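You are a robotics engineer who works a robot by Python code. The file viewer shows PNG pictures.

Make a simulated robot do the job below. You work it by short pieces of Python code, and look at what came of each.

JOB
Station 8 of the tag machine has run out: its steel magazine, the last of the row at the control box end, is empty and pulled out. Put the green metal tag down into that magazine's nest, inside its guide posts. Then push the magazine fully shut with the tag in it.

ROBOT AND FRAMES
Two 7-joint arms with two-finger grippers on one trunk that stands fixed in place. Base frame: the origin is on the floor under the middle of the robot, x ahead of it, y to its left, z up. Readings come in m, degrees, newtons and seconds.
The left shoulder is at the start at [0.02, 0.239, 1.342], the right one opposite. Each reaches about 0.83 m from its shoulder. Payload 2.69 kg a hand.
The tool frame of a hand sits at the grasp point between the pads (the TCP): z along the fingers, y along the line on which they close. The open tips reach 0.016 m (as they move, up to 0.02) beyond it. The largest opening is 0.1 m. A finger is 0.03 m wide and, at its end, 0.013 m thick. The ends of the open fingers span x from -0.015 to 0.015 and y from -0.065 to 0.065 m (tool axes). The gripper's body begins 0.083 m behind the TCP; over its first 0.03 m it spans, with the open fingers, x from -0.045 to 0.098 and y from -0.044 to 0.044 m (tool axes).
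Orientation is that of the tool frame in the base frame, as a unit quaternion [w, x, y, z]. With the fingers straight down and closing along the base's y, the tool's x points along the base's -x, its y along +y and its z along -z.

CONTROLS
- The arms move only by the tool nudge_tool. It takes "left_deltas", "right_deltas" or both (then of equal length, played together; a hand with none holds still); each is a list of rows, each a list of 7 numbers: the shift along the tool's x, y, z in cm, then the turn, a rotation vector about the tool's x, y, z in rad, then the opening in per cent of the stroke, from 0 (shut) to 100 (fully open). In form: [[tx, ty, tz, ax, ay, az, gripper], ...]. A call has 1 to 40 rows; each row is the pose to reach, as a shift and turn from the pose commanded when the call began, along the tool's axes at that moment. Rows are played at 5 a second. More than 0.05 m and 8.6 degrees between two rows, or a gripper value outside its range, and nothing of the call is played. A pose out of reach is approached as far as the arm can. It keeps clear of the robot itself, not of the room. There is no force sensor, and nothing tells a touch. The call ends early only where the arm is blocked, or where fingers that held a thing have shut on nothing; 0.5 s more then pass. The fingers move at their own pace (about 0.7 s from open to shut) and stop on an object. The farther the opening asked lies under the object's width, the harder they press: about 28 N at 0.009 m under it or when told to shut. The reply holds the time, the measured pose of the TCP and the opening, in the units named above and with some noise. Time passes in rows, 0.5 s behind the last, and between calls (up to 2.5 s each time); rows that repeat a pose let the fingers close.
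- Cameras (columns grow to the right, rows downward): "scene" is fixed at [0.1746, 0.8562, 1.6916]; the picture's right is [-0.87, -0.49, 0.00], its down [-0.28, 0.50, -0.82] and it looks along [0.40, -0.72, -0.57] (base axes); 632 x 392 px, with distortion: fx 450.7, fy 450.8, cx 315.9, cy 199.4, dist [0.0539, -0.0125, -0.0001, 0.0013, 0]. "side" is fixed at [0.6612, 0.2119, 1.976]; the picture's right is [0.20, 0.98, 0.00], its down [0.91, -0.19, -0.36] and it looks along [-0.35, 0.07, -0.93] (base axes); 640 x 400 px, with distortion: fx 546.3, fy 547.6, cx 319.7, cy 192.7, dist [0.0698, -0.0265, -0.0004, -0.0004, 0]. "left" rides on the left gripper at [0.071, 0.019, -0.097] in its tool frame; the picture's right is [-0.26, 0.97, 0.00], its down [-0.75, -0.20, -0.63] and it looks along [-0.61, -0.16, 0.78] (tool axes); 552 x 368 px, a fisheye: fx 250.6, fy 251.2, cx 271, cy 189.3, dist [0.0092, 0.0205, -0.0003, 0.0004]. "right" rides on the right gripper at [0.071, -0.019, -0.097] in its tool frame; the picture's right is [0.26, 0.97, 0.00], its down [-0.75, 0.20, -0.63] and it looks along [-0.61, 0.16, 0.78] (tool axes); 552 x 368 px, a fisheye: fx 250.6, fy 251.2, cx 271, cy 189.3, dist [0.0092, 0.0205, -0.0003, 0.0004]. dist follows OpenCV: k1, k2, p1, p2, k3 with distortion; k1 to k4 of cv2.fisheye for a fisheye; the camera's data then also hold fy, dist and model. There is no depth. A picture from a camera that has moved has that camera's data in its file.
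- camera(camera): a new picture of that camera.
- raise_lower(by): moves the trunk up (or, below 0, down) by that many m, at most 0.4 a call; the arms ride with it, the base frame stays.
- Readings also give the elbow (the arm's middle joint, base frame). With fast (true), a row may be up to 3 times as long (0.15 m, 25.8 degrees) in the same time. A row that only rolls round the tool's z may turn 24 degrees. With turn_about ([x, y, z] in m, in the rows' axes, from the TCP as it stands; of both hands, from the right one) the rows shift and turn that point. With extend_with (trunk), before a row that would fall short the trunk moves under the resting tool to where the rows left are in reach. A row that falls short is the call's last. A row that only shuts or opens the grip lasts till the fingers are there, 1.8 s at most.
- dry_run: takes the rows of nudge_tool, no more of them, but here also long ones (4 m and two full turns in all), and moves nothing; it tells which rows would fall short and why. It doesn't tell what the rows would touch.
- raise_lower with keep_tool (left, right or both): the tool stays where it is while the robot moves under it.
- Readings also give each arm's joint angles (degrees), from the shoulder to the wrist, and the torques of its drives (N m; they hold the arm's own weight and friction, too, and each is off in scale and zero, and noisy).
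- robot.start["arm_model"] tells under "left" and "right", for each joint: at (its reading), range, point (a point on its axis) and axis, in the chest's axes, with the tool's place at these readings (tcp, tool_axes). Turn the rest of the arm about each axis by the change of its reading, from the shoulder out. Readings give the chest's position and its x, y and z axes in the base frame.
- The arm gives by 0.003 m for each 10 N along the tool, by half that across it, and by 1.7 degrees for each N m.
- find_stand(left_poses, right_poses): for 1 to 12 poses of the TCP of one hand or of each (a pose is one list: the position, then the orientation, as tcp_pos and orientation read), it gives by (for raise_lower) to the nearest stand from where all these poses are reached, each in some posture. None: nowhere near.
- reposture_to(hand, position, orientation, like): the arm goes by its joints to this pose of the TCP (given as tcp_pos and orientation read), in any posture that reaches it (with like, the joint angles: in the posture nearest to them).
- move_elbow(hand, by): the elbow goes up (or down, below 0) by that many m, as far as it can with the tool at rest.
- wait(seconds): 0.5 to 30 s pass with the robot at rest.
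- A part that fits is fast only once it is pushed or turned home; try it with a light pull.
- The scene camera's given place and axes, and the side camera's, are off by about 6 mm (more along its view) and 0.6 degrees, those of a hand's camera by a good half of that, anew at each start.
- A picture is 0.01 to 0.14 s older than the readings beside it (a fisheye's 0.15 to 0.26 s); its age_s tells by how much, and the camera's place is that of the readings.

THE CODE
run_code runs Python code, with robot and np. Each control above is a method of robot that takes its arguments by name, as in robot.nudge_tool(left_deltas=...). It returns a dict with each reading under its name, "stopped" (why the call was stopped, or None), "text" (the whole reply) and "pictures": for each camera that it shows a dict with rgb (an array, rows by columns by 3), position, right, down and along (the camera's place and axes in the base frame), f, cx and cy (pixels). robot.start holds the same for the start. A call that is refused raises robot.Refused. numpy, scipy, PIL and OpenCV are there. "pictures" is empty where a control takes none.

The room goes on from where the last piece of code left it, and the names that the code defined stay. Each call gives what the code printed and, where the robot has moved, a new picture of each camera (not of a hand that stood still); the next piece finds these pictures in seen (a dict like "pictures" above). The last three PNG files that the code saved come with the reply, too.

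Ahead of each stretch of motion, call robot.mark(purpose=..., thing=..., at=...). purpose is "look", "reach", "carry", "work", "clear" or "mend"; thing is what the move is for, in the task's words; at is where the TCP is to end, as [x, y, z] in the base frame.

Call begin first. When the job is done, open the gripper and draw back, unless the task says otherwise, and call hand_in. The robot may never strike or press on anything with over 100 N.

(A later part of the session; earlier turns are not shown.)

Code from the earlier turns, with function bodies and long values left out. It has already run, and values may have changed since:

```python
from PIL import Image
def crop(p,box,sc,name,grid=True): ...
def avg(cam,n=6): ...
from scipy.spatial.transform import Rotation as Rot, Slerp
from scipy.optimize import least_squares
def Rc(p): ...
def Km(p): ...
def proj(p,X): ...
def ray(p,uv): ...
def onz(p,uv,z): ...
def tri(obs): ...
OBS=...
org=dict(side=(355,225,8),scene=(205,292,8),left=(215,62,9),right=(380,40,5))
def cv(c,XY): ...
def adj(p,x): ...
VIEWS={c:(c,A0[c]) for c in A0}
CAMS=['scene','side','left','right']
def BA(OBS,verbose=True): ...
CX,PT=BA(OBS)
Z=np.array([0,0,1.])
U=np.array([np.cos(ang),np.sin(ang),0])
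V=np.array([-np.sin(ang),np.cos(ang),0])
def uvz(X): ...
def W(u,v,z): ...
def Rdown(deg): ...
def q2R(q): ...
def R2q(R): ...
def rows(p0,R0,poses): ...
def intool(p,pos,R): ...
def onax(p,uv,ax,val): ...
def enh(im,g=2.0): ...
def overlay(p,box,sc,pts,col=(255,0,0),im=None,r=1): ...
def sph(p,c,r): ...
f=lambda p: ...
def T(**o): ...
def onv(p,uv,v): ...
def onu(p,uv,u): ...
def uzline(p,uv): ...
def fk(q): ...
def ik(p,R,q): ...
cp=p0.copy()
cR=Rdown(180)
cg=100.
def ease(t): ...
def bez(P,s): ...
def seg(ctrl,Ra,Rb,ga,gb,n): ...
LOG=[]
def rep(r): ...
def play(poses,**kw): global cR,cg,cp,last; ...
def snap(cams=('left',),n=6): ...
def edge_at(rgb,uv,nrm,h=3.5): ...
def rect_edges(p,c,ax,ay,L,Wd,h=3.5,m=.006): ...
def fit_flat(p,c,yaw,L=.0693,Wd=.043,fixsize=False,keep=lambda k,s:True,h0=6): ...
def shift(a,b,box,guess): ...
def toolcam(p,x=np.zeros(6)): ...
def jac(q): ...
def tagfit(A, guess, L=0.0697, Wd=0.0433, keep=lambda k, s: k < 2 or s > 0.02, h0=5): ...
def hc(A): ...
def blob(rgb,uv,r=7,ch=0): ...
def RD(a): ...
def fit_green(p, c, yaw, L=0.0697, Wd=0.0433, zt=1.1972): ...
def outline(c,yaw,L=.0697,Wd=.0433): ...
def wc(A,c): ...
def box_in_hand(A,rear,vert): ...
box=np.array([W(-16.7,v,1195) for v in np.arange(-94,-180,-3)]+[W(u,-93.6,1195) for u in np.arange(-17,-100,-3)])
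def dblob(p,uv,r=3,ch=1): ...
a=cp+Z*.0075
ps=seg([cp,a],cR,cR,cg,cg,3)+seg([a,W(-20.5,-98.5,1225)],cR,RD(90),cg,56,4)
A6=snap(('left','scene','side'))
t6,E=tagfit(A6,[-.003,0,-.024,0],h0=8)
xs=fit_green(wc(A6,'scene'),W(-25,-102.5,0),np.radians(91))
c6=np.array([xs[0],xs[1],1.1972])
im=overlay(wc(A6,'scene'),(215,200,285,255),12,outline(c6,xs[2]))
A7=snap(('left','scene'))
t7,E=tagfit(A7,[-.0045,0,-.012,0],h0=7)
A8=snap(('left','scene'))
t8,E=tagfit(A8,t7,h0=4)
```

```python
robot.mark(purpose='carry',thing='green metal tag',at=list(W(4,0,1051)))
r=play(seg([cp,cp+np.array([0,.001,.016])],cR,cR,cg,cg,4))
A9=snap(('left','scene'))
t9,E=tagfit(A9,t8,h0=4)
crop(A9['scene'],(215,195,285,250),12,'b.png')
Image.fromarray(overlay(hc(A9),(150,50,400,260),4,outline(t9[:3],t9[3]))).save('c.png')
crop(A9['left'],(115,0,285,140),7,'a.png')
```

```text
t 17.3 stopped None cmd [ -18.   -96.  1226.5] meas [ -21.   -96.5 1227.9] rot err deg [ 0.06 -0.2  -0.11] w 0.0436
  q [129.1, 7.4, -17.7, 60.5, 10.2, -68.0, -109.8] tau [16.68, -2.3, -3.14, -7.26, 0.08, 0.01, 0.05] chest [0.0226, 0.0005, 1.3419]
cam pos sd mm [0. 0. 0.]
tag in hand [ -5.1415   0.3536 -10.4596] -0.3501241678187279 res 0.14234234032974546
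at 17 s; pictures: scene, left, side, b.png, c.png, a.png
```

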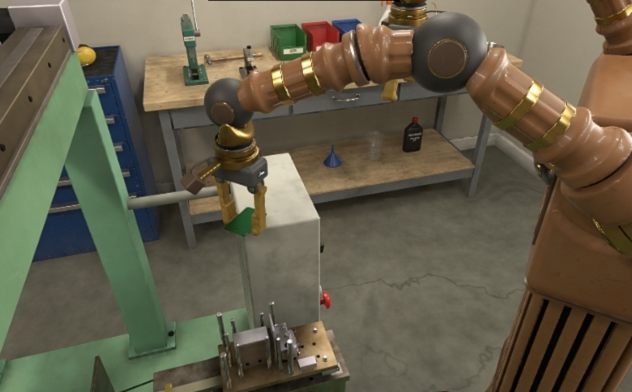

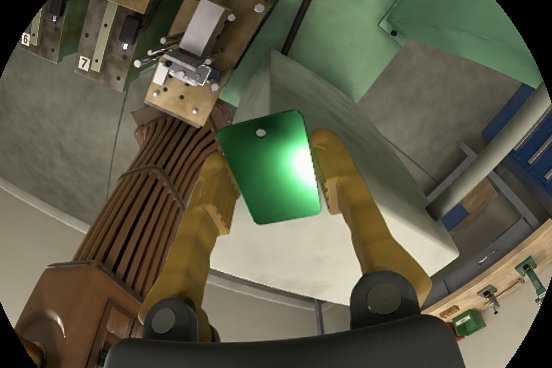

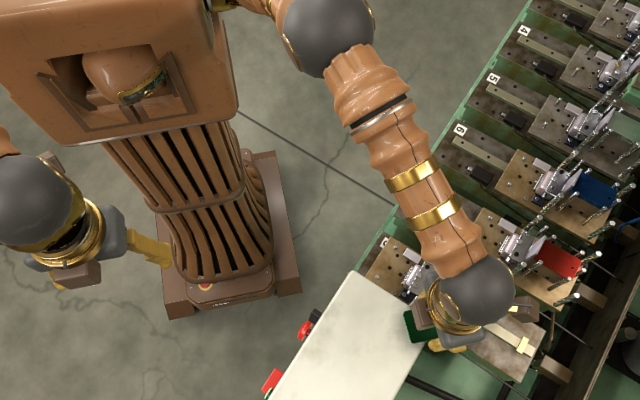

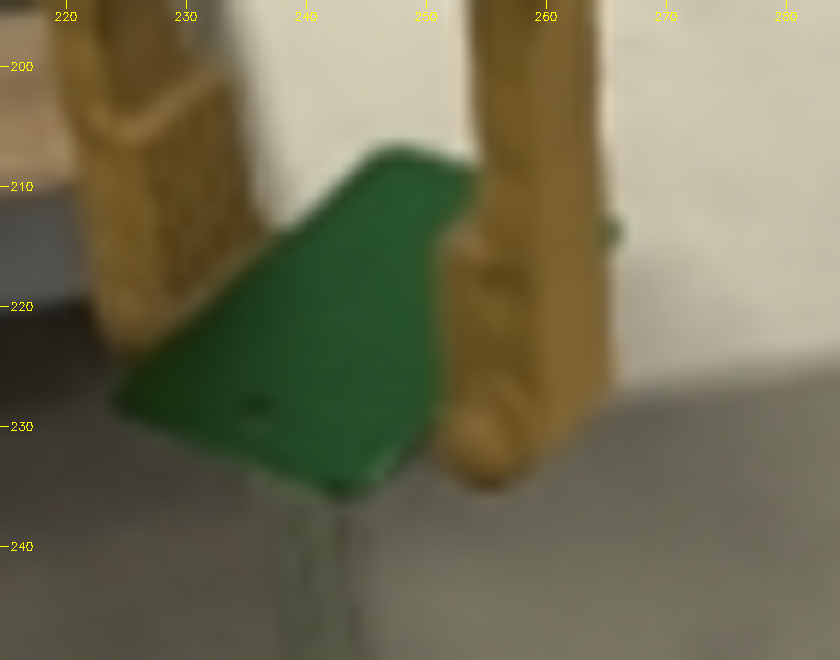

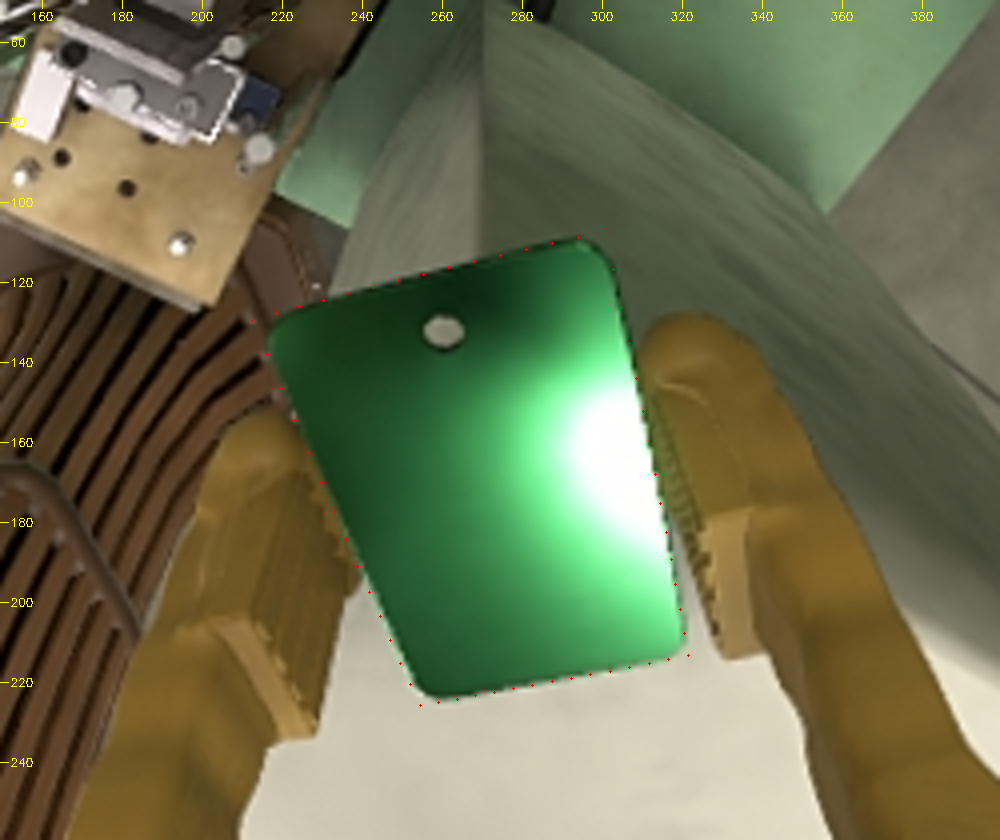

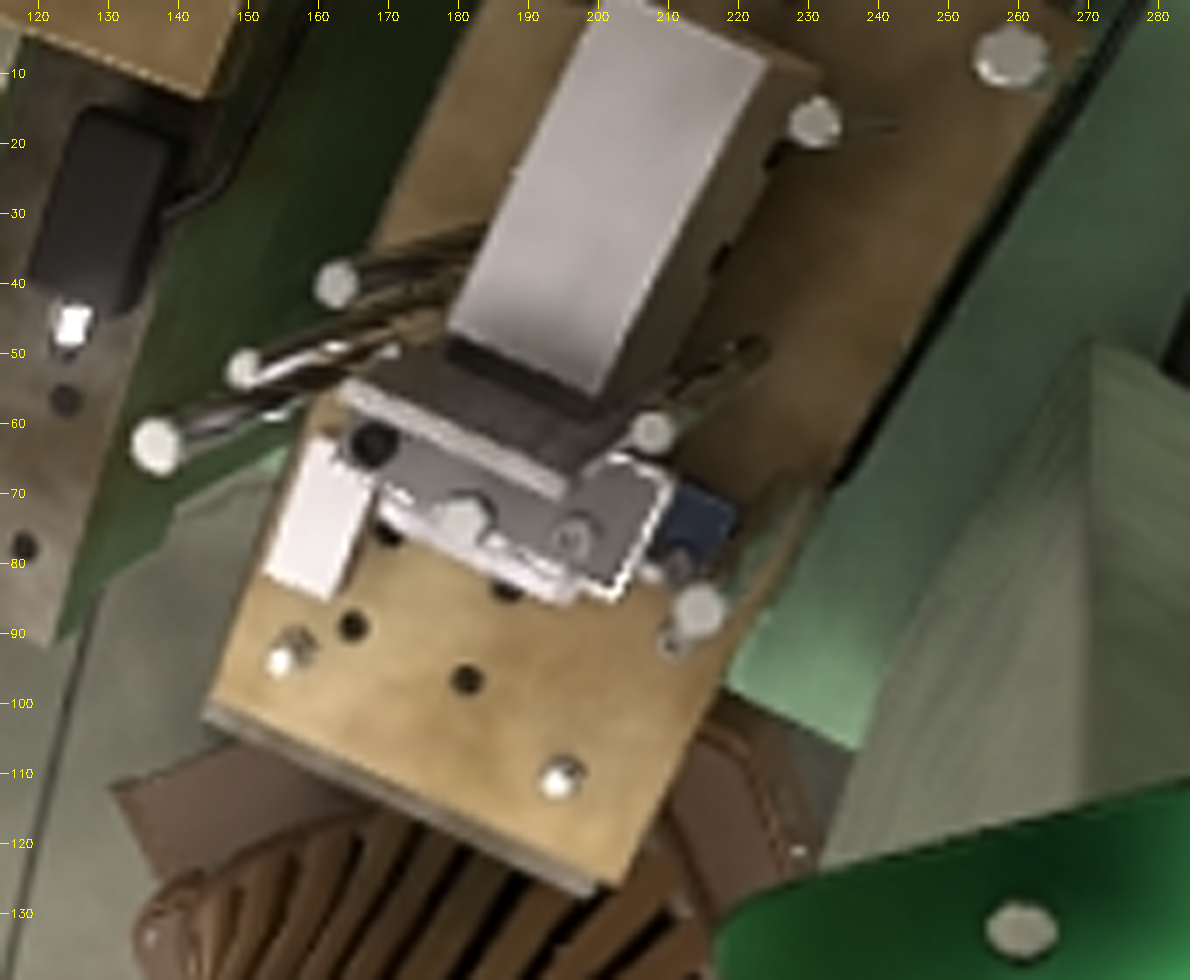

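```python
ps=seg([cp,W(0,-20,1232),W(6.5,1,1215),W(6.5,1,1098)],cR,RD(45.3),cg,cg,14)
dr=robot.dry_run(left_deltas=rows(cp,cR,ps+[(W(6.5,1,1048),RD(44),cg)]))['text']; print(dr)
if dr.startswith('every'):
    r=play(ps)
    A10=snap(('left','scene','side'))
    t10,E=tagfit(A10,t9,h0=3)
    crop(A10['left'],(150,20,400,260),4,'a.png')
    crop(A10['scene'],(205,280,325,392),9,'b.png')
```

```text
every row is in reach
t 20.6 stopped None cmd [   6.5    1.  1098. ] meas [   2.9   -0.1 1097.4] rot err deg [-0.23  0.02 -0.13] w 0.0436
  q [123.6, 23.6, -10.6, 70.6, -4.3, -48.8, -157.4] tau [14.85, -3.9, -0.98, -6.17, 0.14, 0.19, 0.06] chest [0.0225, 0.0005, 1.3419]
cam pos sd mm [0. 0. 0.]
tag in hand [ -6.9927   0.3008 -12.0777] -0.6594121356007271 res 0.10965931722933288
at 21 s; pictures: scene, left, side, a.png, b.png
```

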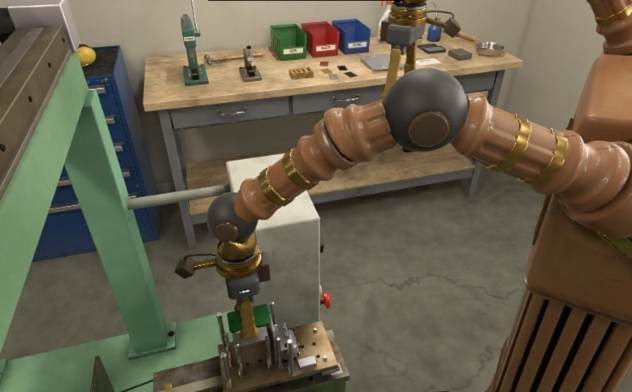

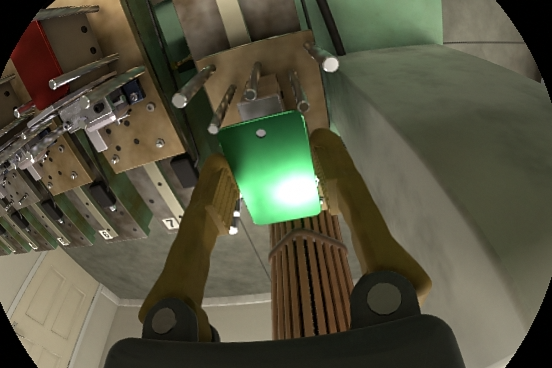

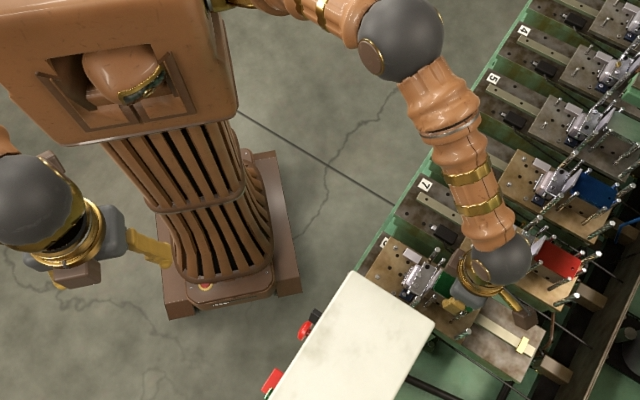

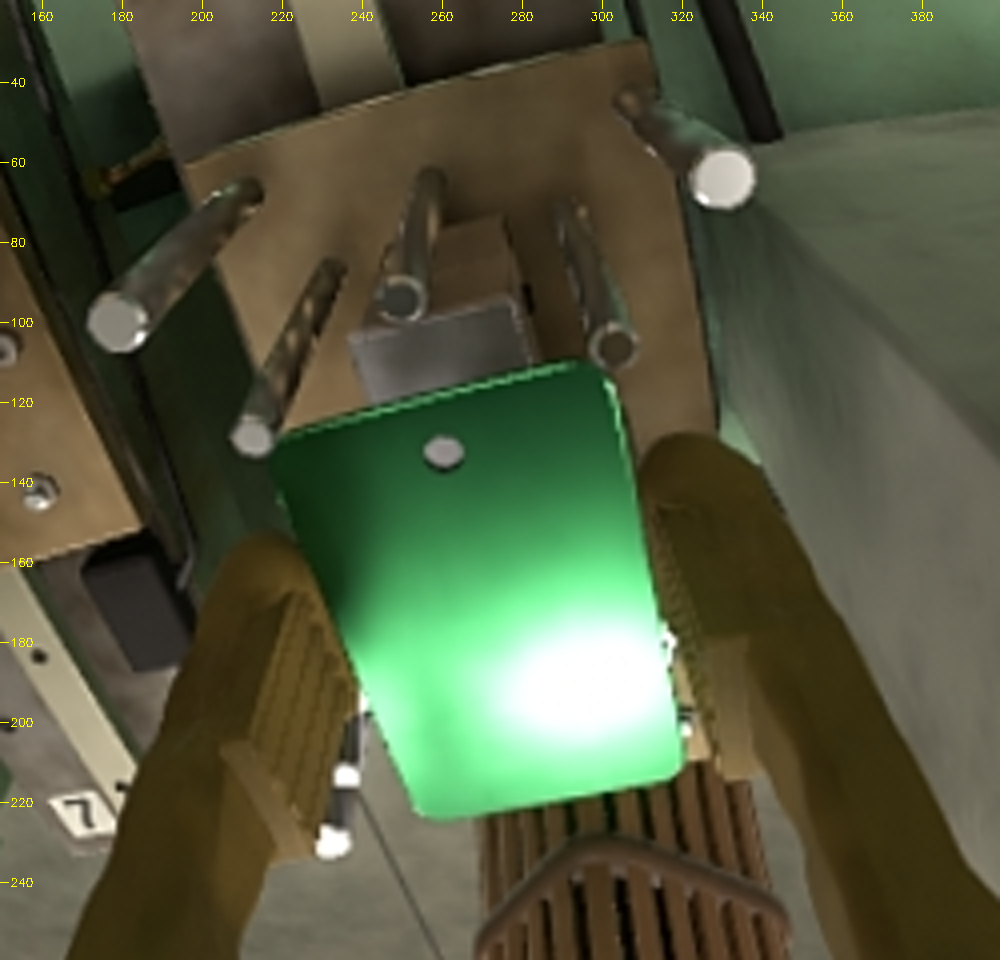

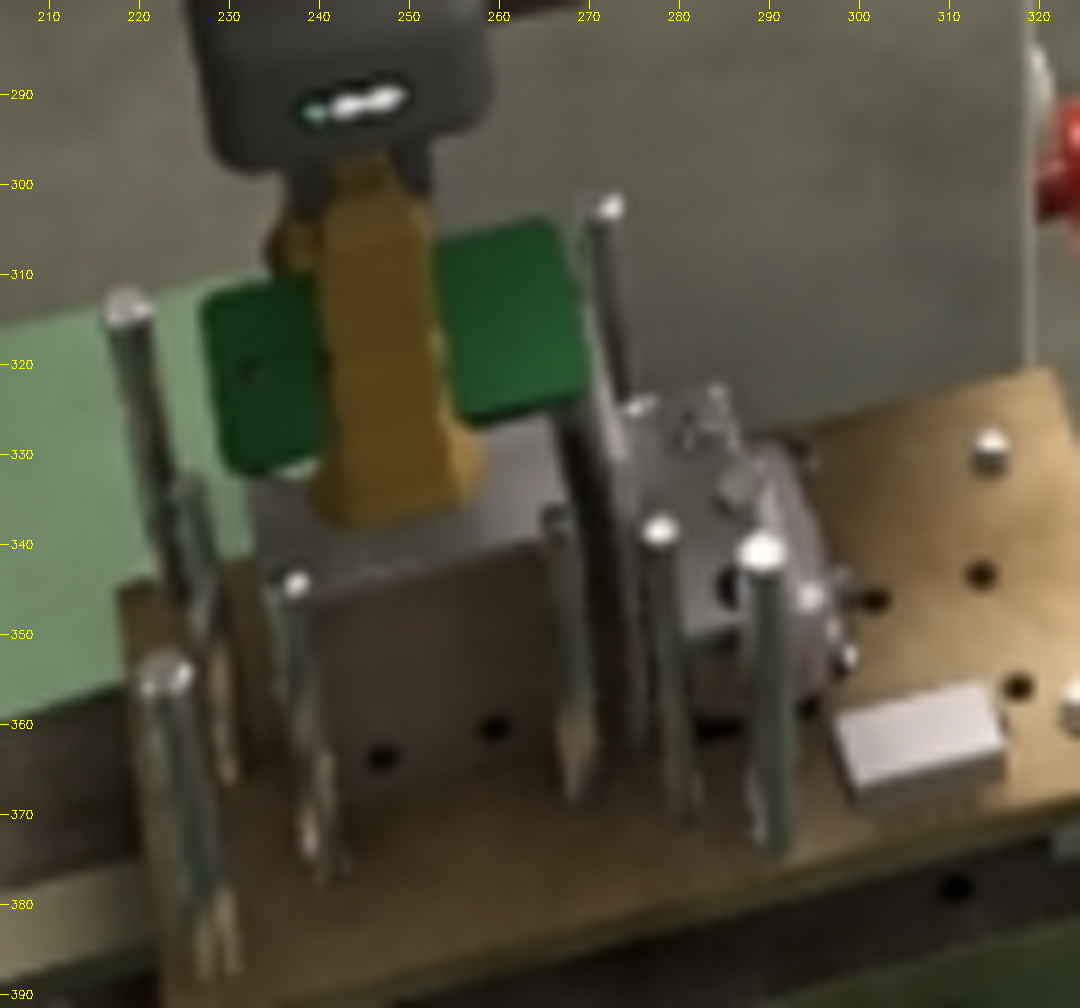

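```python
crop(A10['left'],(165,50,345,145),8,'a.png')
crop(A10['left'],(205,100,335,240),8,'b.png')
crop(A10['side'],(400,235,510,345),9,'c.png')
```

```text
at 21 s; pictures: a.png, b.png, c.png
```

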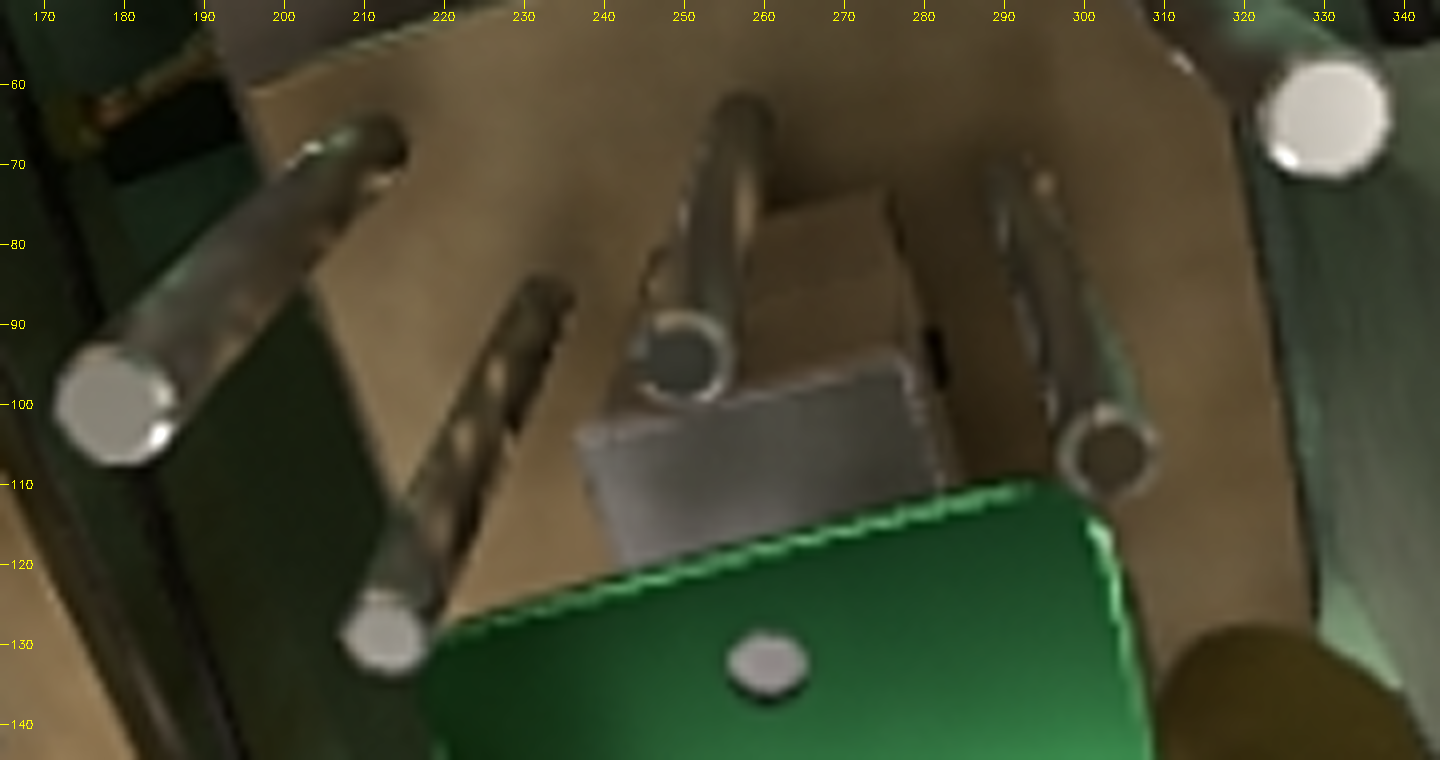

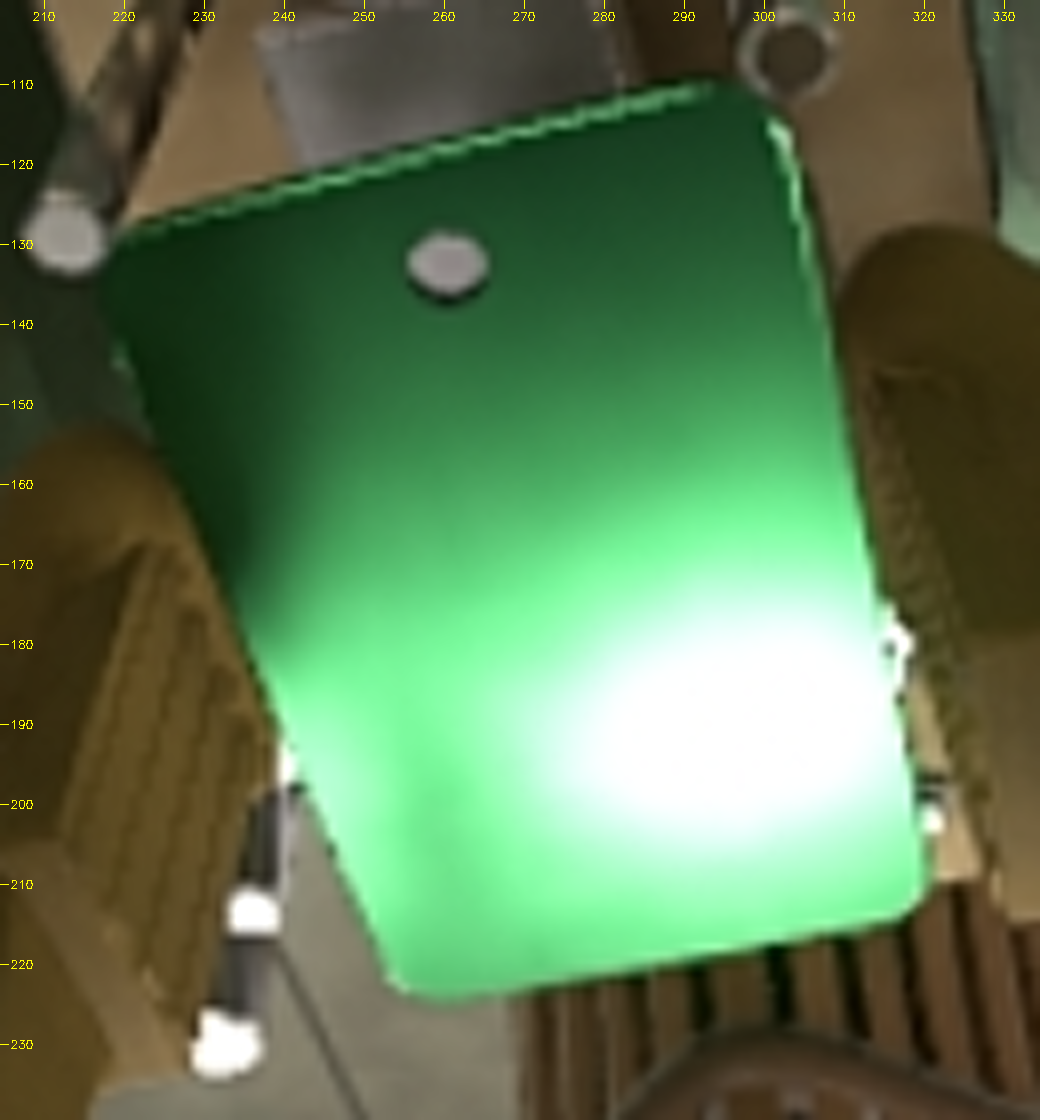

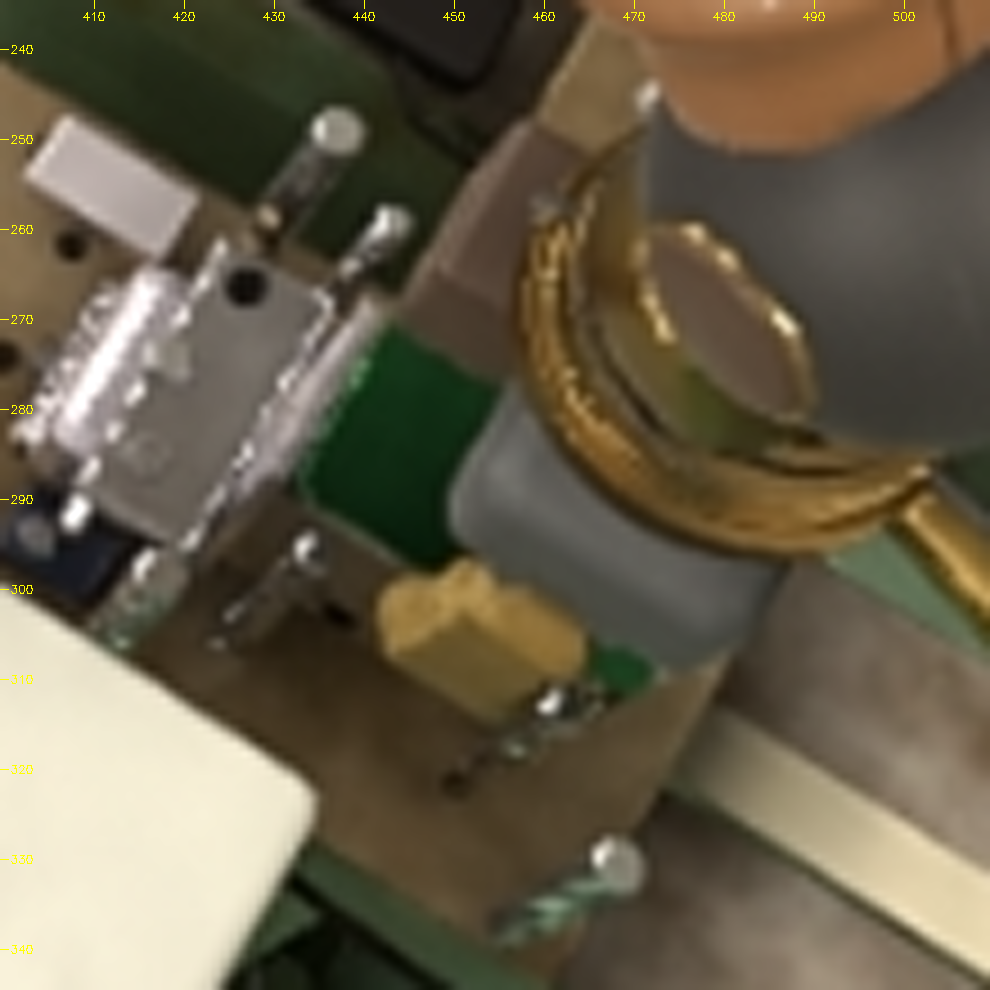

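```python
org.update(L9=(115,0,7),L10=(165,50,8),L10b=(205,100,8),S10=(205,280,9),D10=(400,235,9))
VIEWS['L9']=('left',A9['left']);VIEWS['L10']=('left',A10['left'])
for k,xy in dict(A=(157,447),B=(244,369),C=(336,284),I=(653,430),J=(700,610),G=(815,121),H=(1010,57),h1=(467,679),h2=(352,626),nFL=(446,329),nFR=(597,398),nBR=(768,62),pFL=(208,702),pFR=(621,889)).items(): OBS[k]['L9']=cv('L9',xy)
for k,xy in dict(E=(115,404),D=(386,635),F=(683,358),G=(1110,454),H=(1326,118),nBL=(574,432),nBR=(908,352)).items(): OBS[k]['L10']=cv('L10',xy)
OBS['B']['L10']=cv('L10b',(253,912));OBS['A']['L10']=cv('L10b',(226,1046))
OBS['F'].pop('left',None)
OBS['wL']=dict(side=cv('side',(693,344)),scene=cv('scene',(549,310)),left=cv('left',(543,548)),right=cv('right',(424,578)),L9=cv('L9',(346,389)))
OBS['wR']=dict(scene=cv('scene',(516,178)),left=cv('left',(468,660)),right=cv('right',(362,604)),L9=cv('L9',(567,492)))
rgb=A10['left']['rgb'].astype(float)
def ref(xy,n): return edge_at(rgb,np.array(cv('L10b',xy)),np.array(n,float),2)[0]
TE=[('L10',0,0,cv('L10b',xy)) for xy in [(200,214),(400,163),(600,114)]]+[('L10',1,0,ref(xy,(0,1))) for xy in [(520,990),(700,955),(860,925)]]+[('L10',2,0,ref(xy,(1,0))) for xy in [(160,450),(220,590),(320,830),(360,915)]]+[('L10',3,0,ref(xy,(1,0))) for xy in [(830,340),(850,470),(870,580),(920,850)]]
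TE+=[('scene',3,0,cv('S10',xy)) for xy in [(245,283),(500,224)]]+[('scene',2,1,cv('S10',xy)) for xy in [(280,468),(520,413)]]+[('scene',0,0,cv('S10',(208,370))),('scene',1,0,cv('S10',(575,310)))]
TE+=[('side',1,0,cv('D10',xy)) for xy in [(350,385),(322,430)]]+[('side',2,0,cv('D10',xy)) for xy in [(440,352),(470,368)]]+[('side',3,1,cv('D10',xy)) for xy in [(350,525),(400,555)]]
def BA2():
    keys=[k for k in OBS if len(OBS[k])>1]; HV=[v for v in VIEWS if VIEWS[v][0]=='left']
    X0=np.array([tri([(adj(VIEWS[c][1],CX[VIEWS[c][0]]),uv) for c,uv in OBS[k].items()])[0] for k in keys]); n0=24+6*len(HV)
    def cams(x):
        out={}
        for v,(c,p) in VIEWS.items():
            i=CAMS.index(c); d=x[6*i:6*i+6].copy()
            if v in HV: j=HV.index(v); d=d+x[24+6*j:30+6*j]
            out[v]=adj(p,d)
        return out
    def res(x):
        r=[]; T=x[n0:n0+8]; X=x[n0+8:].reshape(-1,3); Q=cams(x)
        for i,c in enumerate(CAMS):
            s=1 if i<2 else .55
            r+=list(x[6*i:6*i+3]/(np.array([.0035,.0035,.006])*s))+list(x[6*i+3:6*i+6]/(np.radians(.4)*s))
        r+=list((x[24:n0].reshape(-1,6)/np.array([.001]*3+[np.radians(.15)]*3)).ravel())
        for v in VIEWS:
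            idx=[j for j,k in enumerate(keys) if v in OBS[k]]
            if idx: r+=list(((proj(Q[v],X[idx])-np.array([OBS[keys[j]][v] for j in idx]))/.35).ravel())
        R=np.stack([U,V,Z],1)@Rot.from_rotvec(T[3:6]).as_matrix(); L,Wd=T[6:8]
        for v,k,bot,uv in TE:
            n,t,a=[(R[:,0],R[:,1],L),(-R[:,0],R[:,1],L),(R[:,1],R[:,0],Wd),(-R[:,1],R[:,0],Wd)][k]
            P=T[:3]+n*a/2-R[:,2]*.002*bot; o,d=ray(Q[v],uv); m=np.cross(P-o,t); m/=np.linalg.norm(m); r.append(d@m*Q[v]['f']/.35)
        r+=list((proj(Q['L10'],T[:3]+R[:,0]*.02695*L/.0697-R[:,2]*.001)[0]-cv('L10b',(447,262)))/.35)
        r+=[(L-.0695)/.0005,(Wd-L*43.3/69.7)/.0003]
        return np.array(r)
    s=least_squares(res,np.r_[np.concatenate([CX[c] for c in CAMS]),np.zeros(6*len(HV)),W(0,0,1087),0,0,0,.0695,.043,X0.ravel()],loss='soft_l1',f_scale=2,x_scale='jac',max_nfev=40)
    cov=np.linalg.inv(s.jac.T@s.jac)
    return cams(s.x),s.x[n0:n0+8],{k:s.x[n0+8+3*j:n0+11+3*j] for j,k in enumerate(keys)},s,np.sqrt(np.diag(cov))[n0:n0+8]
Q,Tg,PT2,s,sd=BA2()
print('tag',uvz(Tg[:3]),np.degrees(Tg[3:6]),Tg[6:]*1000,'sd',np.degrees(sd[3:6])); print(s.fun[-len(TE)-4:].round(1))
print('left cam corr',s.x[12:15]*1000,np.degrees(s.x[15:18]))
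for k in list('ABCDEFGHIJ')+['nFL','nFR','nBL','nBR','wL','wR','h1','7h1','pFL','pFR']: print(k,uvz(PT2[k]))
print('wall inner top edge',[uvz(onz(Q['L9'],cv('L9',xy),PT2['wL'][2])) for xy in [(352,378),(460,428),(572,482),(340,400),(562,503)]])
for k,(a,b) in dict(F=((633,358),(733,358)),G=((1060,454),(1160,454)),D=((341,635),(431,635))).items():
    print(k,'dia',np.linalg.norm(onz(Q['L10'],cv('L10',a),PT2[k][2])-onz(Q['L10'],cv('L10',b),PT2[k][2]))*1000)
for n,uvl,uvs in [('ball -y x+',(218,164.5),cv('S10',(350,495)))]: print(n,[(uvz(a),b) for a,b in [tri([(Q['L10'],uvl),(Q['scene'],uvs)])]])
print('finger ends in scene',[uvz(onv(Q['scene'],cv('S10',xy),28)) for xy in [(313,495),(486,460)]])
```

```text
tag [  -2.4   -0.9 1086.7] [-1.0994 -0.7541  0.5363] [69.4118 42.8848] sd [0.6639 0.4918 0.2851]
[-0.1 -0.5 -0.1 -0.9  0.4 -0.3 -1.4 -0.8  0.4  0.8  1.8  0.  -0.9 -1.8 -0.5  0.6 -0.1 -0.1 -0.5  1.3 -0.1 -0.7  9.9  9.4 -0.4 -0.5 -0.2  1.9 -0.2
 -0.8]
left cam corr [-0.0926 -0.8643 -1.1195] [-0.1652  0.0755  0.0334]
A [ -61.3   47.6 1063.8]
B [ -44.1   38.2 1063.9]
C [ -26.4   29.1 1063.6]
D [  23.9   29.4 1063.1]
E [  47.    41.9 1063.1]
F [  37.9    2.4 1062.3]
G [  24.3  -24.5 1063.3]
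H [  45.   -43.2 1063.9]
I [ -26.4  -24.4 1063.4]
J [ -48.2  -43.  1063.6]
nFL [ -30.3   15.1 1045.9]
nFR [ -30.5  -11.5 1044.2]
nBL [  28.8   15.5 1043.3]
nBR [  28.3  -11.6 1042.8]
wL [ -39.3   21.2 1067.6]
wR [ -39.7  -16.4 1065.9]
h1 [-115.5   -0.2  976.8]
7h1 [  4.2 148.8 976.1]
pFL [-145.1   53.3  976.5]
pFR [-145.   -48.9  976.3]
wall inner top edge [array([ -37.3,   20.1, 1067.6]), array([ -37.4,    1.6, 1067.6]), array([ -37.6,  -17.3, 1067.6]), array([ -41.1,   20.6, 1067.6]), array([ -41.2,  -17.3, 1067.6])]
F dia 6.835232974047609
G dia 6.9995534689232715
D dia 6.8135375975536725
ball -y x+ [(array([  10.4,   27.8, 1081.8]), [[-0.3, -0.4], [0.1, -0.1]])]
finger ends in scene [array([  17.2,   28. , 1084.1]), array([ -14.4,   28. , 1082.7])]
at 21 s; pictures: none, as the robot has not moved
```

```python
TE=[t for t in TE if not(t[0]=='side' and t[1]==2)]
Q,Tg,PT2,s,sd=BA2()
print(s.nfev,s.status,s.cost)
print('tag',uvz(Tg[:3]),np.degrees(Tg[3:6]),Tg[6:]*1000,'sd',np.degrees(sd[3:6])); print(s.fun[-len(TE)-4:].round(1))
print('left cam corr',s.x[12:15]*1000,np.degrees(s.x[15:18])); print((s.x[24:48].reshape(-1,6)*[1000,1000,1000,57.3,57.3,57.3]).round(2))
for k in list('ABCDEFGHIJ')+['nFL','nFR','nBL','nBR','wL','wR','h1','7h1','pFL','pFR']: print(k,uvz(PT2[k]),{v:np.round(proj(Q[v],PT2[k])[0]-uv,1).tolist() for v,uv in OBS[k].items()})
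print('wall inner top edge',[uvz(onz(Q['L9'],cv('L9',xy),PT2['wL'][2])) for xy in [(352,378),(460,428),(572,482),(340,400),(562,503)]])
print('finger ends in scene',[uvz(onv(Q['scene'],cv('S10',xy),28)) for xy in [(313,495),(486,460)]])
```

```text
17 2 95.65512326612362
tag [  -2.4   -0.7 1086.9] [-0.9249 -0.6158  0.3907] [69.4613 43.0177] sd [0.6689 0.4832 0.2876]
[-0.2 -0.5 -0.2 -0.8  0.4 -0.4 -1.3 -0.5  1.   1.5  1.7 -0.  -0.8 -1.6 -0.5  0.6 -0.1 -0.1 -0.4  1.4 -0.1 -0.7  0.1 -0.  -0.   1.8 -0.1 -0.4]
left cam corr [-0.2935 -0.6969 -1.2946] [-0.1492  0.0993  0.0709]
[[-0.38  0.56 -1.54 -0.03 -0.05 -0.06]
 [ 0.1  -0.33  1.75  0.02 -0.03  0.05]
 [-0.13 -0.78  0.38  0.03  0.08  0.11]
 [ 0.33  0.33 -0.61 -0.08  0.05 -0.06]]
A [ -61.3   47.8 1063.9] {'side': [-0.2, 0.2], 'scene': [0.2, 0.3], 'left': [-0.0, 0.5], 'right': [0.1, 0.0], 'L9': [0.2, 0.1], 'L10': [-0.3, 0.1]}
B [ -44.1   38.3 1064. ] {'side': [0.1, 0.0], 'scene': [0.2, 0.3], 'left': [0.3, 0.3], 'right': [0.2, -0.0], 'L9': [-0.0, 0.1], 'L10': [0.1, -0.0]}
C [ -26.4   29.2 1063.7] {'side': [-0.2, 0.0], 'scene': [0.2, 0.3], 'left': [0.3, 0.1], 'right': [0.3, 0.3], 'L9': [0.1, 0.1]}
D [  23.9   29.6 1063.2] {'side': [-0.3, -0.4], 'scene': [-0.7, 0.2], 'left': [-0.0, 0.1], 'L10': [0.1, 0.0]}
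E [  47.1   42.1 1063.2] {'side': [-0.2, 0.2], 'scene': [0.2, 0.3], 'left': [0.7, 0.6], 'L10': [0.0, 0.1]}
F [  37.9    2.6 1062.3] {'side': [-0.1, 0.3], 'scene': [0.3, -0.2], 'L10': [-0.2, -0.1]}
G [  24.2  -24.4 1063.3] {'side': [0.1, -0.3], 'scene': [0.3, -0.2], 'left': [0.2, 0.1], 'L9': [-0.0, 0.3], 'L10': [-0.0, -0.2]}
H [  44.9  -43.1 1063.9] {'side': [-0.1, -0.3], 'scene': [0.4, 0.0], 'left': [0.3, 0.2], 'L9': [-0.1, 0.0], 'L10': [0.1, -0.2]}
I [ -26.5  -24.3 1063.4] {'side': [0.2, 0.1], 'scene': [-0.1, -0.1], 'left': [-0.1, -0.4], 'L9': [-0.0, 0.1]}
J [ -48.3  -43.  1063.6] {'side': [-0.0, -0.2], 'scene': [-0.1, -0.2], 'left': [0.1, -0.3], 'L9': [0.1, -0.0]}
nFL [ -30.3   15.2 1045.9] {'side': [0.5, -0.1], 'left': [-0.8, -0.1], 'L9': [0.1, -0.0]}
nFR [ -30.6  -11.4 1044.2] {'side': [-0.1, 0.2], 'scene': [0.1, -0.4], 'left': [0.1, -0.5], 'L9': [-0.0, -0.2]}
nBL [  28.8   15.6 1043.3] {'side': [0.2, 0.2], 'scene': [-0.5, 0.0], 'left': [0.2, -0.8], 'L10': [0.1, 0.2]}
nBR [  28.2  -11.5 1042.8] {'side': [-0.4, -0.2], 'scene': [-0.1, -0.2], 'left': [0.8, -0.5], 'L9': [0.4, -0.2], 'L10': [-0.0, 0.1]}
wL [ -39.3   21.2 1067.6] {'side': [0.1, 0.9], 'scene': [-0.0, -0.4], 'left': [-0.2, -0.1], 'right': [-0.4, -0.4], 'L9': [-0.6, -0.2]}
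wR [ -39.8  -16.3 1066. ] {'scene': [0.2, -0.0], 'left': [-0.5, 0.3], 'right': [-2.0, 0.2], 'L9': [-0.5, -0.4]}
h1 [-115.6   -0.1  976.8] {'side': [0.1, -0.0], 'scene': [-0.1, 0.2], 'left': [0.2, 0.0], 'right': [0.1, -0.1], 'L9': [0.1, 0.4]}
7h1 [  4.2 148.9 976.1] {'side': [0.0, 0.0], 'left': [-0.0, 0.1], 'right': [0.1, -0.1]}
pFL [-145.1   53.4  976.5] {'side': [-0.4, -0.2], 'scene': [0.0, -0.1], 'left': [-0.2, -0.5], 'right': [0.5, 0.3], 'L9': [0.4, -0.4]}
pFR [-145.1  -48.8  976.3] {'scene': [0.1, 0.1], 'left': [-0.1, 0.1], 'right': [-0.4, 0.4], 'L9': [-0.3, -0.1]}
wall inner top edge [array([ -37.3,   20.3, 1067.6]), array([ -37.5,    1.7, 1067.6]), array([ -37.7,  -17.2, 1067.6]), array([ -41.2,   20.8, 1067.6]), array([ -41.3,  -17.2, 1067.6])]
finger ends in scene [array([  17.1,   28. , 1084. ]), array([ -14.4,   28. , 1082.6])]
at 21 s; pictures: none, as the robot has not moved
```

```python
Rp=Rot.from_rotvec(np.radians(.4)*U+np.radians(.3)*V-np.radians(.25)*Z).as_matrix()@cR
r=play(seg([cp,W(7.5,4.2,1092),W(7.5,4.2,1083)],cR,Rp,cg,cg,5))
A11=snap(('left','scene','side'))
print('hole',blob(A10['left']['rgb'],(260.4,132.3)),blob(A11['left']['rgb'],(260.4,132.3)))
crop(A11['left'],(160,55,355,160),7,'a.png')
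crop(A11['left'],(205,110,335,255),7,'b.png')
crop(A11['scene'],(205,280,325,392),9,'c.png')
```

```text
t 21.8 stopped None cmd [   7.5    4.2 1083. ] meas [   5.4    1.8 1082.8] rot err deg [ 0.06 -0.14  0.13] w 0.0436
  q [121.4, 24.1, -10.1, 69.3, -4.5, -48.7, -158.0] tau [14.96, -3.07, -0.81, -6.33, 0.19, 0.08, 0.02] chest [0.0226, 0.0006, 1.3419]
cam pos sd mm [0. 0. 0.]
hole [260.465  132.3711] [260.2091 132.926 ]
at 22 s; pictures: scene, left, side, a.png, b.png, c.png
```

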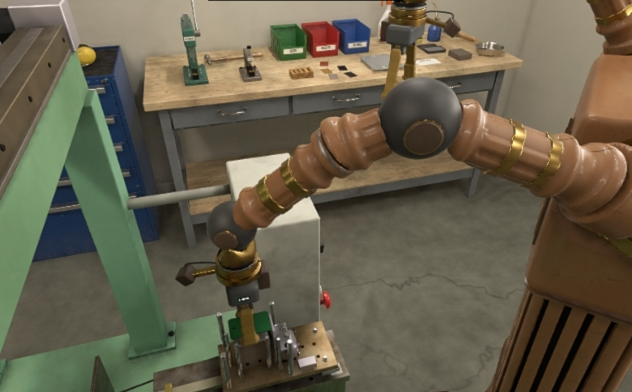

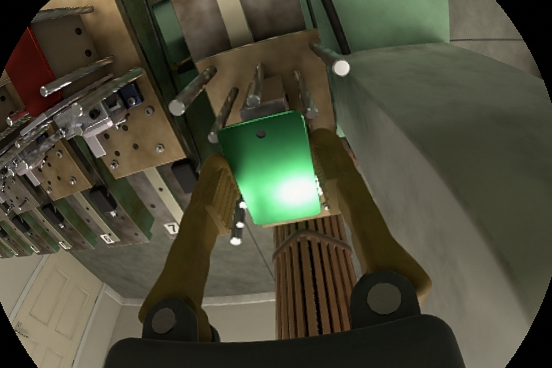

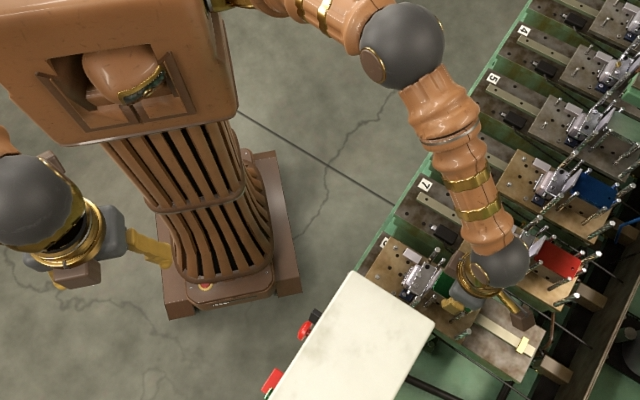

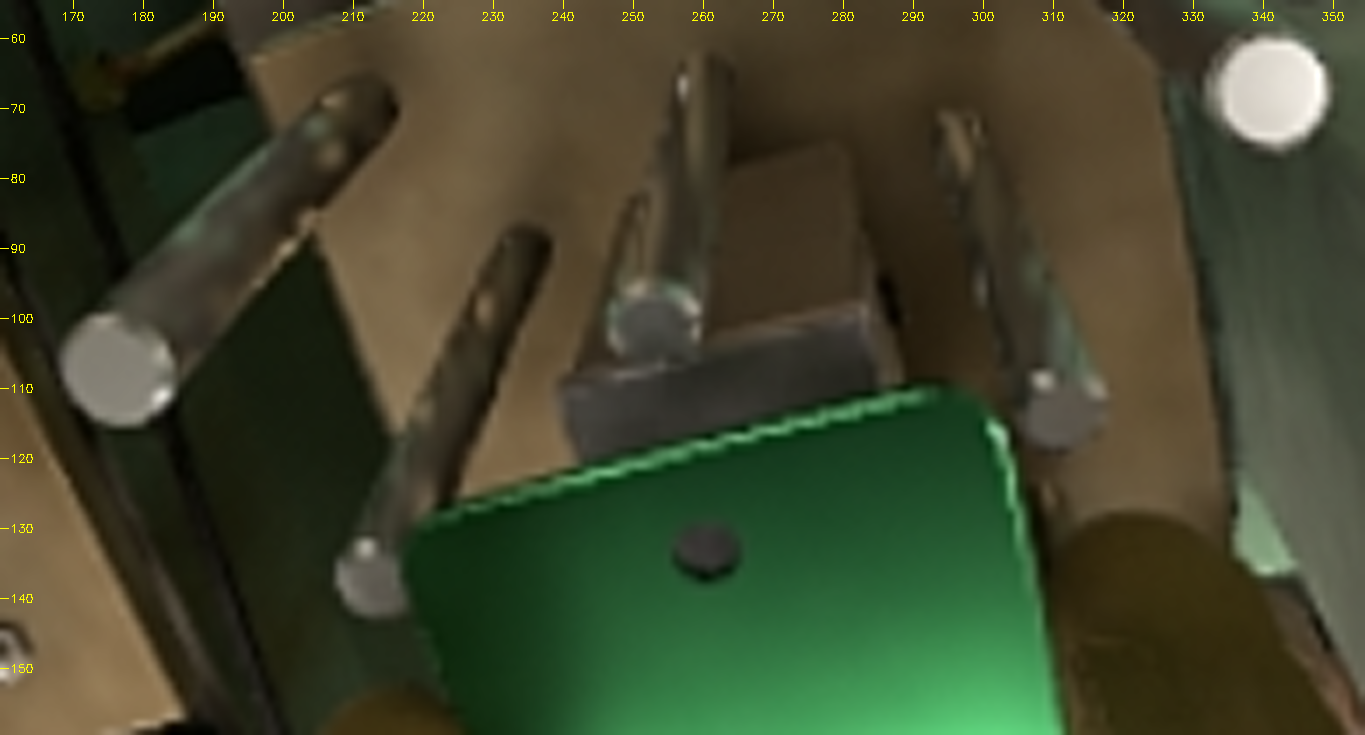

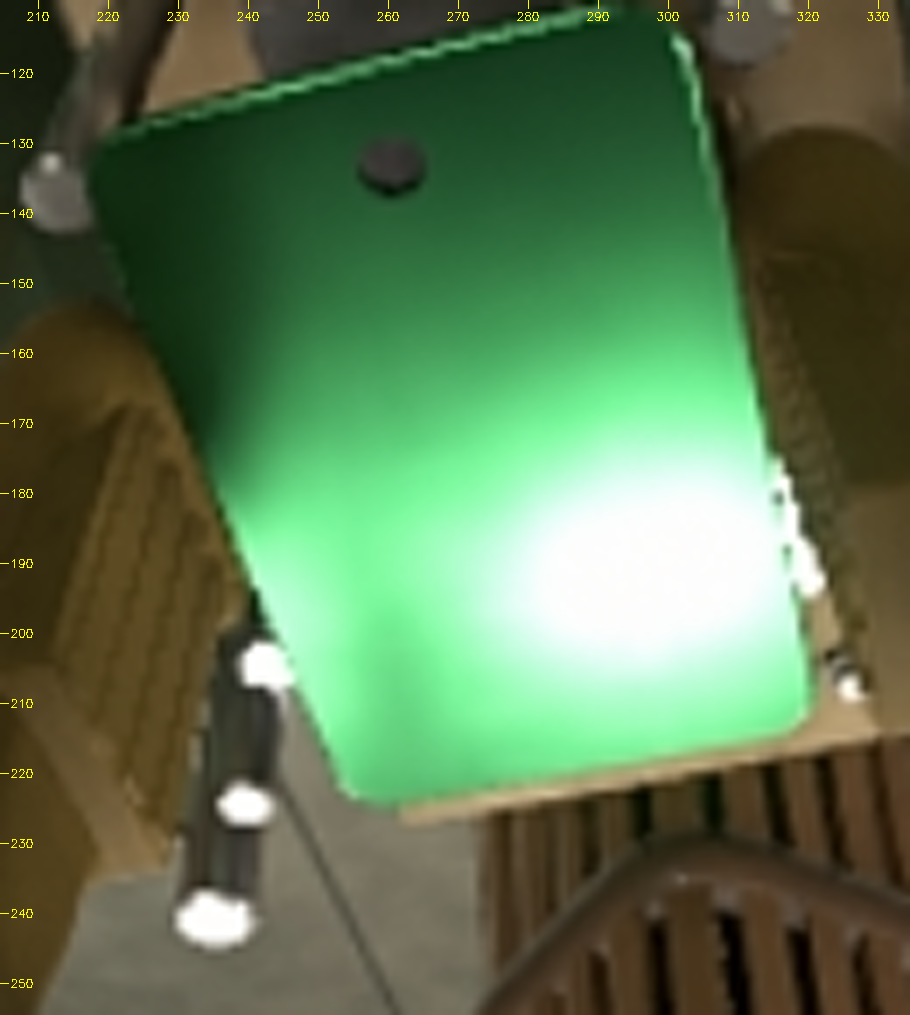

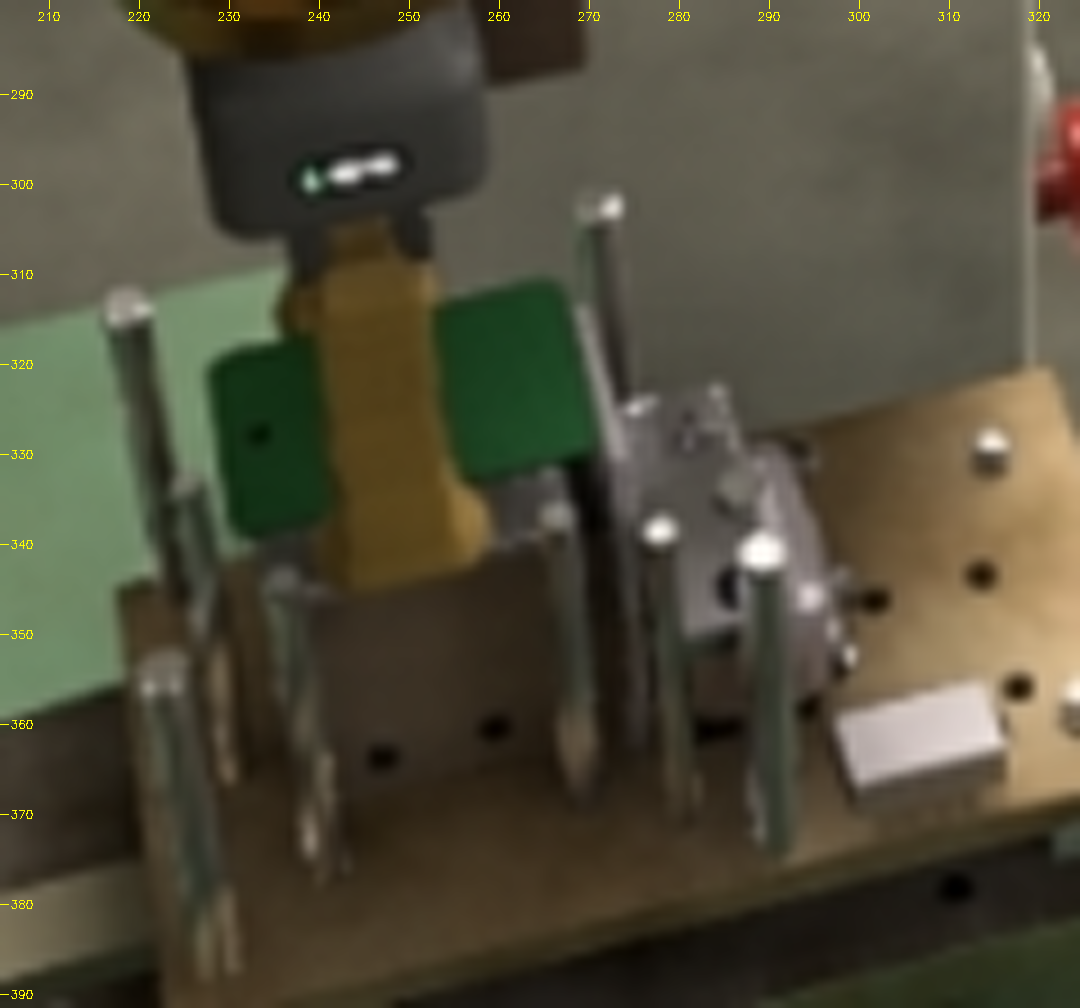

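```python
Rt10=np.stack([U,V,Z],1)@Rot.from_rotvec(Tg[3:6]).as_matrix()
tag_c=Rc(Q['L10']).T@(Tg[:3]-Q['L10']['position']); tag_R=Rc(Q['L10']).T@Rt10
def pnp(A,obs):
    ks=list(obs); X=np.array([PT2[k] for k in ks]); uv=np.array([obs[k] for k in ks]); x0=s.x[12:18]
    f=lambda x:np.r_[((proj(adj(A['left'],x),X)-uv)/.35).ravel(),(x-x0)/np.array([.002]*3+[np.radians(.2)]*3)]
    z=least_squares(f,x0,loss='soft_l1',f_scale=2,x_scale=[.001]*3+[.005]*3); q=adj(A['left'],z.x)
    print('res',z.fun[:-6].round(1)); print('tag',uvz(q['position']+Rc(q)@tag_c),np.degrees(Rot.from_matrix(np.stack([U,V,Z],1).T@Rc(q)@tag_R).as_rotvec())); return q
org.update(a11=(160,55,7),b11=(205,110,7))
o={k:cv('a11',xy) for k,xy in dict(E=(118,369),D=(379,577),F=(656,322),G=(1059,407),H=(1269,92),nBL=(556,383),nBR=(868,304)).items()}
o.update({k:cv('b11',xy) for k,xy in dict(B=(245,803),A=(215,920)).items()})
q11=pnp(A11,o)
```

```text
res [ 0.4 -1.1 -0.3  1.2 -0.5 -1.   0.9  0.6  0.2 -0.4 -0.7  0.2 -0.5  1.4 -0.2 -0.2  1.  -0.5]
tag [  -2.2    2.2 1075.2] [-0.3719 -0.2584 -0.1591]
at 22 s; pictures: none, as the robot has not moved
```

```python
s1=shift(A10['scene']['rgb'],A11['scene']['rgb'],(234,305,265,324),[.7,6.9]); 
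s2=shift(A10['side']['rgb'],A11['side']['rgb'],(441,280,466,312),[-1.,-1.]); print(s1,s2)
X=Tg[:3]; X2=X+Z*.06-V*.03
f=lambda d:np.r_[(proj(Q['scene'],X+(d[0]*U+d[1]*V+d[2]*Z)/1000)-proj(Q['scene'],X))[0]-s1,(proj(Q['side'],X2+(d[0]*U+d[1]*V+d[2]*Z)/1000+np.cross(np.radians(.5)*U+np.radians(.35)*V,X2-X))-proj(Q['side'],X2))[0]-s2]
z=least_squares(f,[1,3,-14.]); print(z.x,z.fun,uvz(X)+z.x)
```

```text
[0.2391 7.4141] [-0.93    0.3773]
[  0.745    3.5408 -14.4713] [ 0.3969 -0.013   0.2709  0.2066] [  -1.655     2.8408 1072.4287]
at 22 s; pictures: none, as the robot has not moved
```

```python
r=play(seg([cp,W(7.9,4.2,1078),W(7.9,4.2,1055)],cR,cR,cg,cg,9))
A12=snap(('left','scene','side'))
s1=shift(A10['scene']['rgb'],A12['scene']['rgb'],(234,305,263,324),[1.5,18.]); print(s1,(proj(Q['scene'],X+cp-LOG[-3][0])-proj(Q['scene'],X))[0])
crop(A12['left'],(150,60,375,175),6,'a.png')
crop(A12['left'],(205,105,345,280),6,'b.png')
crop(A12['scene'],(205,280,325,392),9,'c.png')
```

```text
t 23.8 stopped None cmd [   7.9    4.2 1055. ] meas [   5.8    3.8 1057.5] rot err deg [-0.14  0.03  0.38] w 0.0436
  q [117.8, 24.9, -8.8, 68.1, -4.5, -46.3, -158.2] tau [13.84, -2.48, -1.39, -5.12, 0.02, 0.04, 0.01] chest [0.0223, 0.0001, 1.3419]
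cam pos sd mm [0. 0. 0.]
[ 1.254  17.5444] [ 1.6673 18.2269]
at 24 s; pictures: scene, left, side, a.png, b.png, c.png
```

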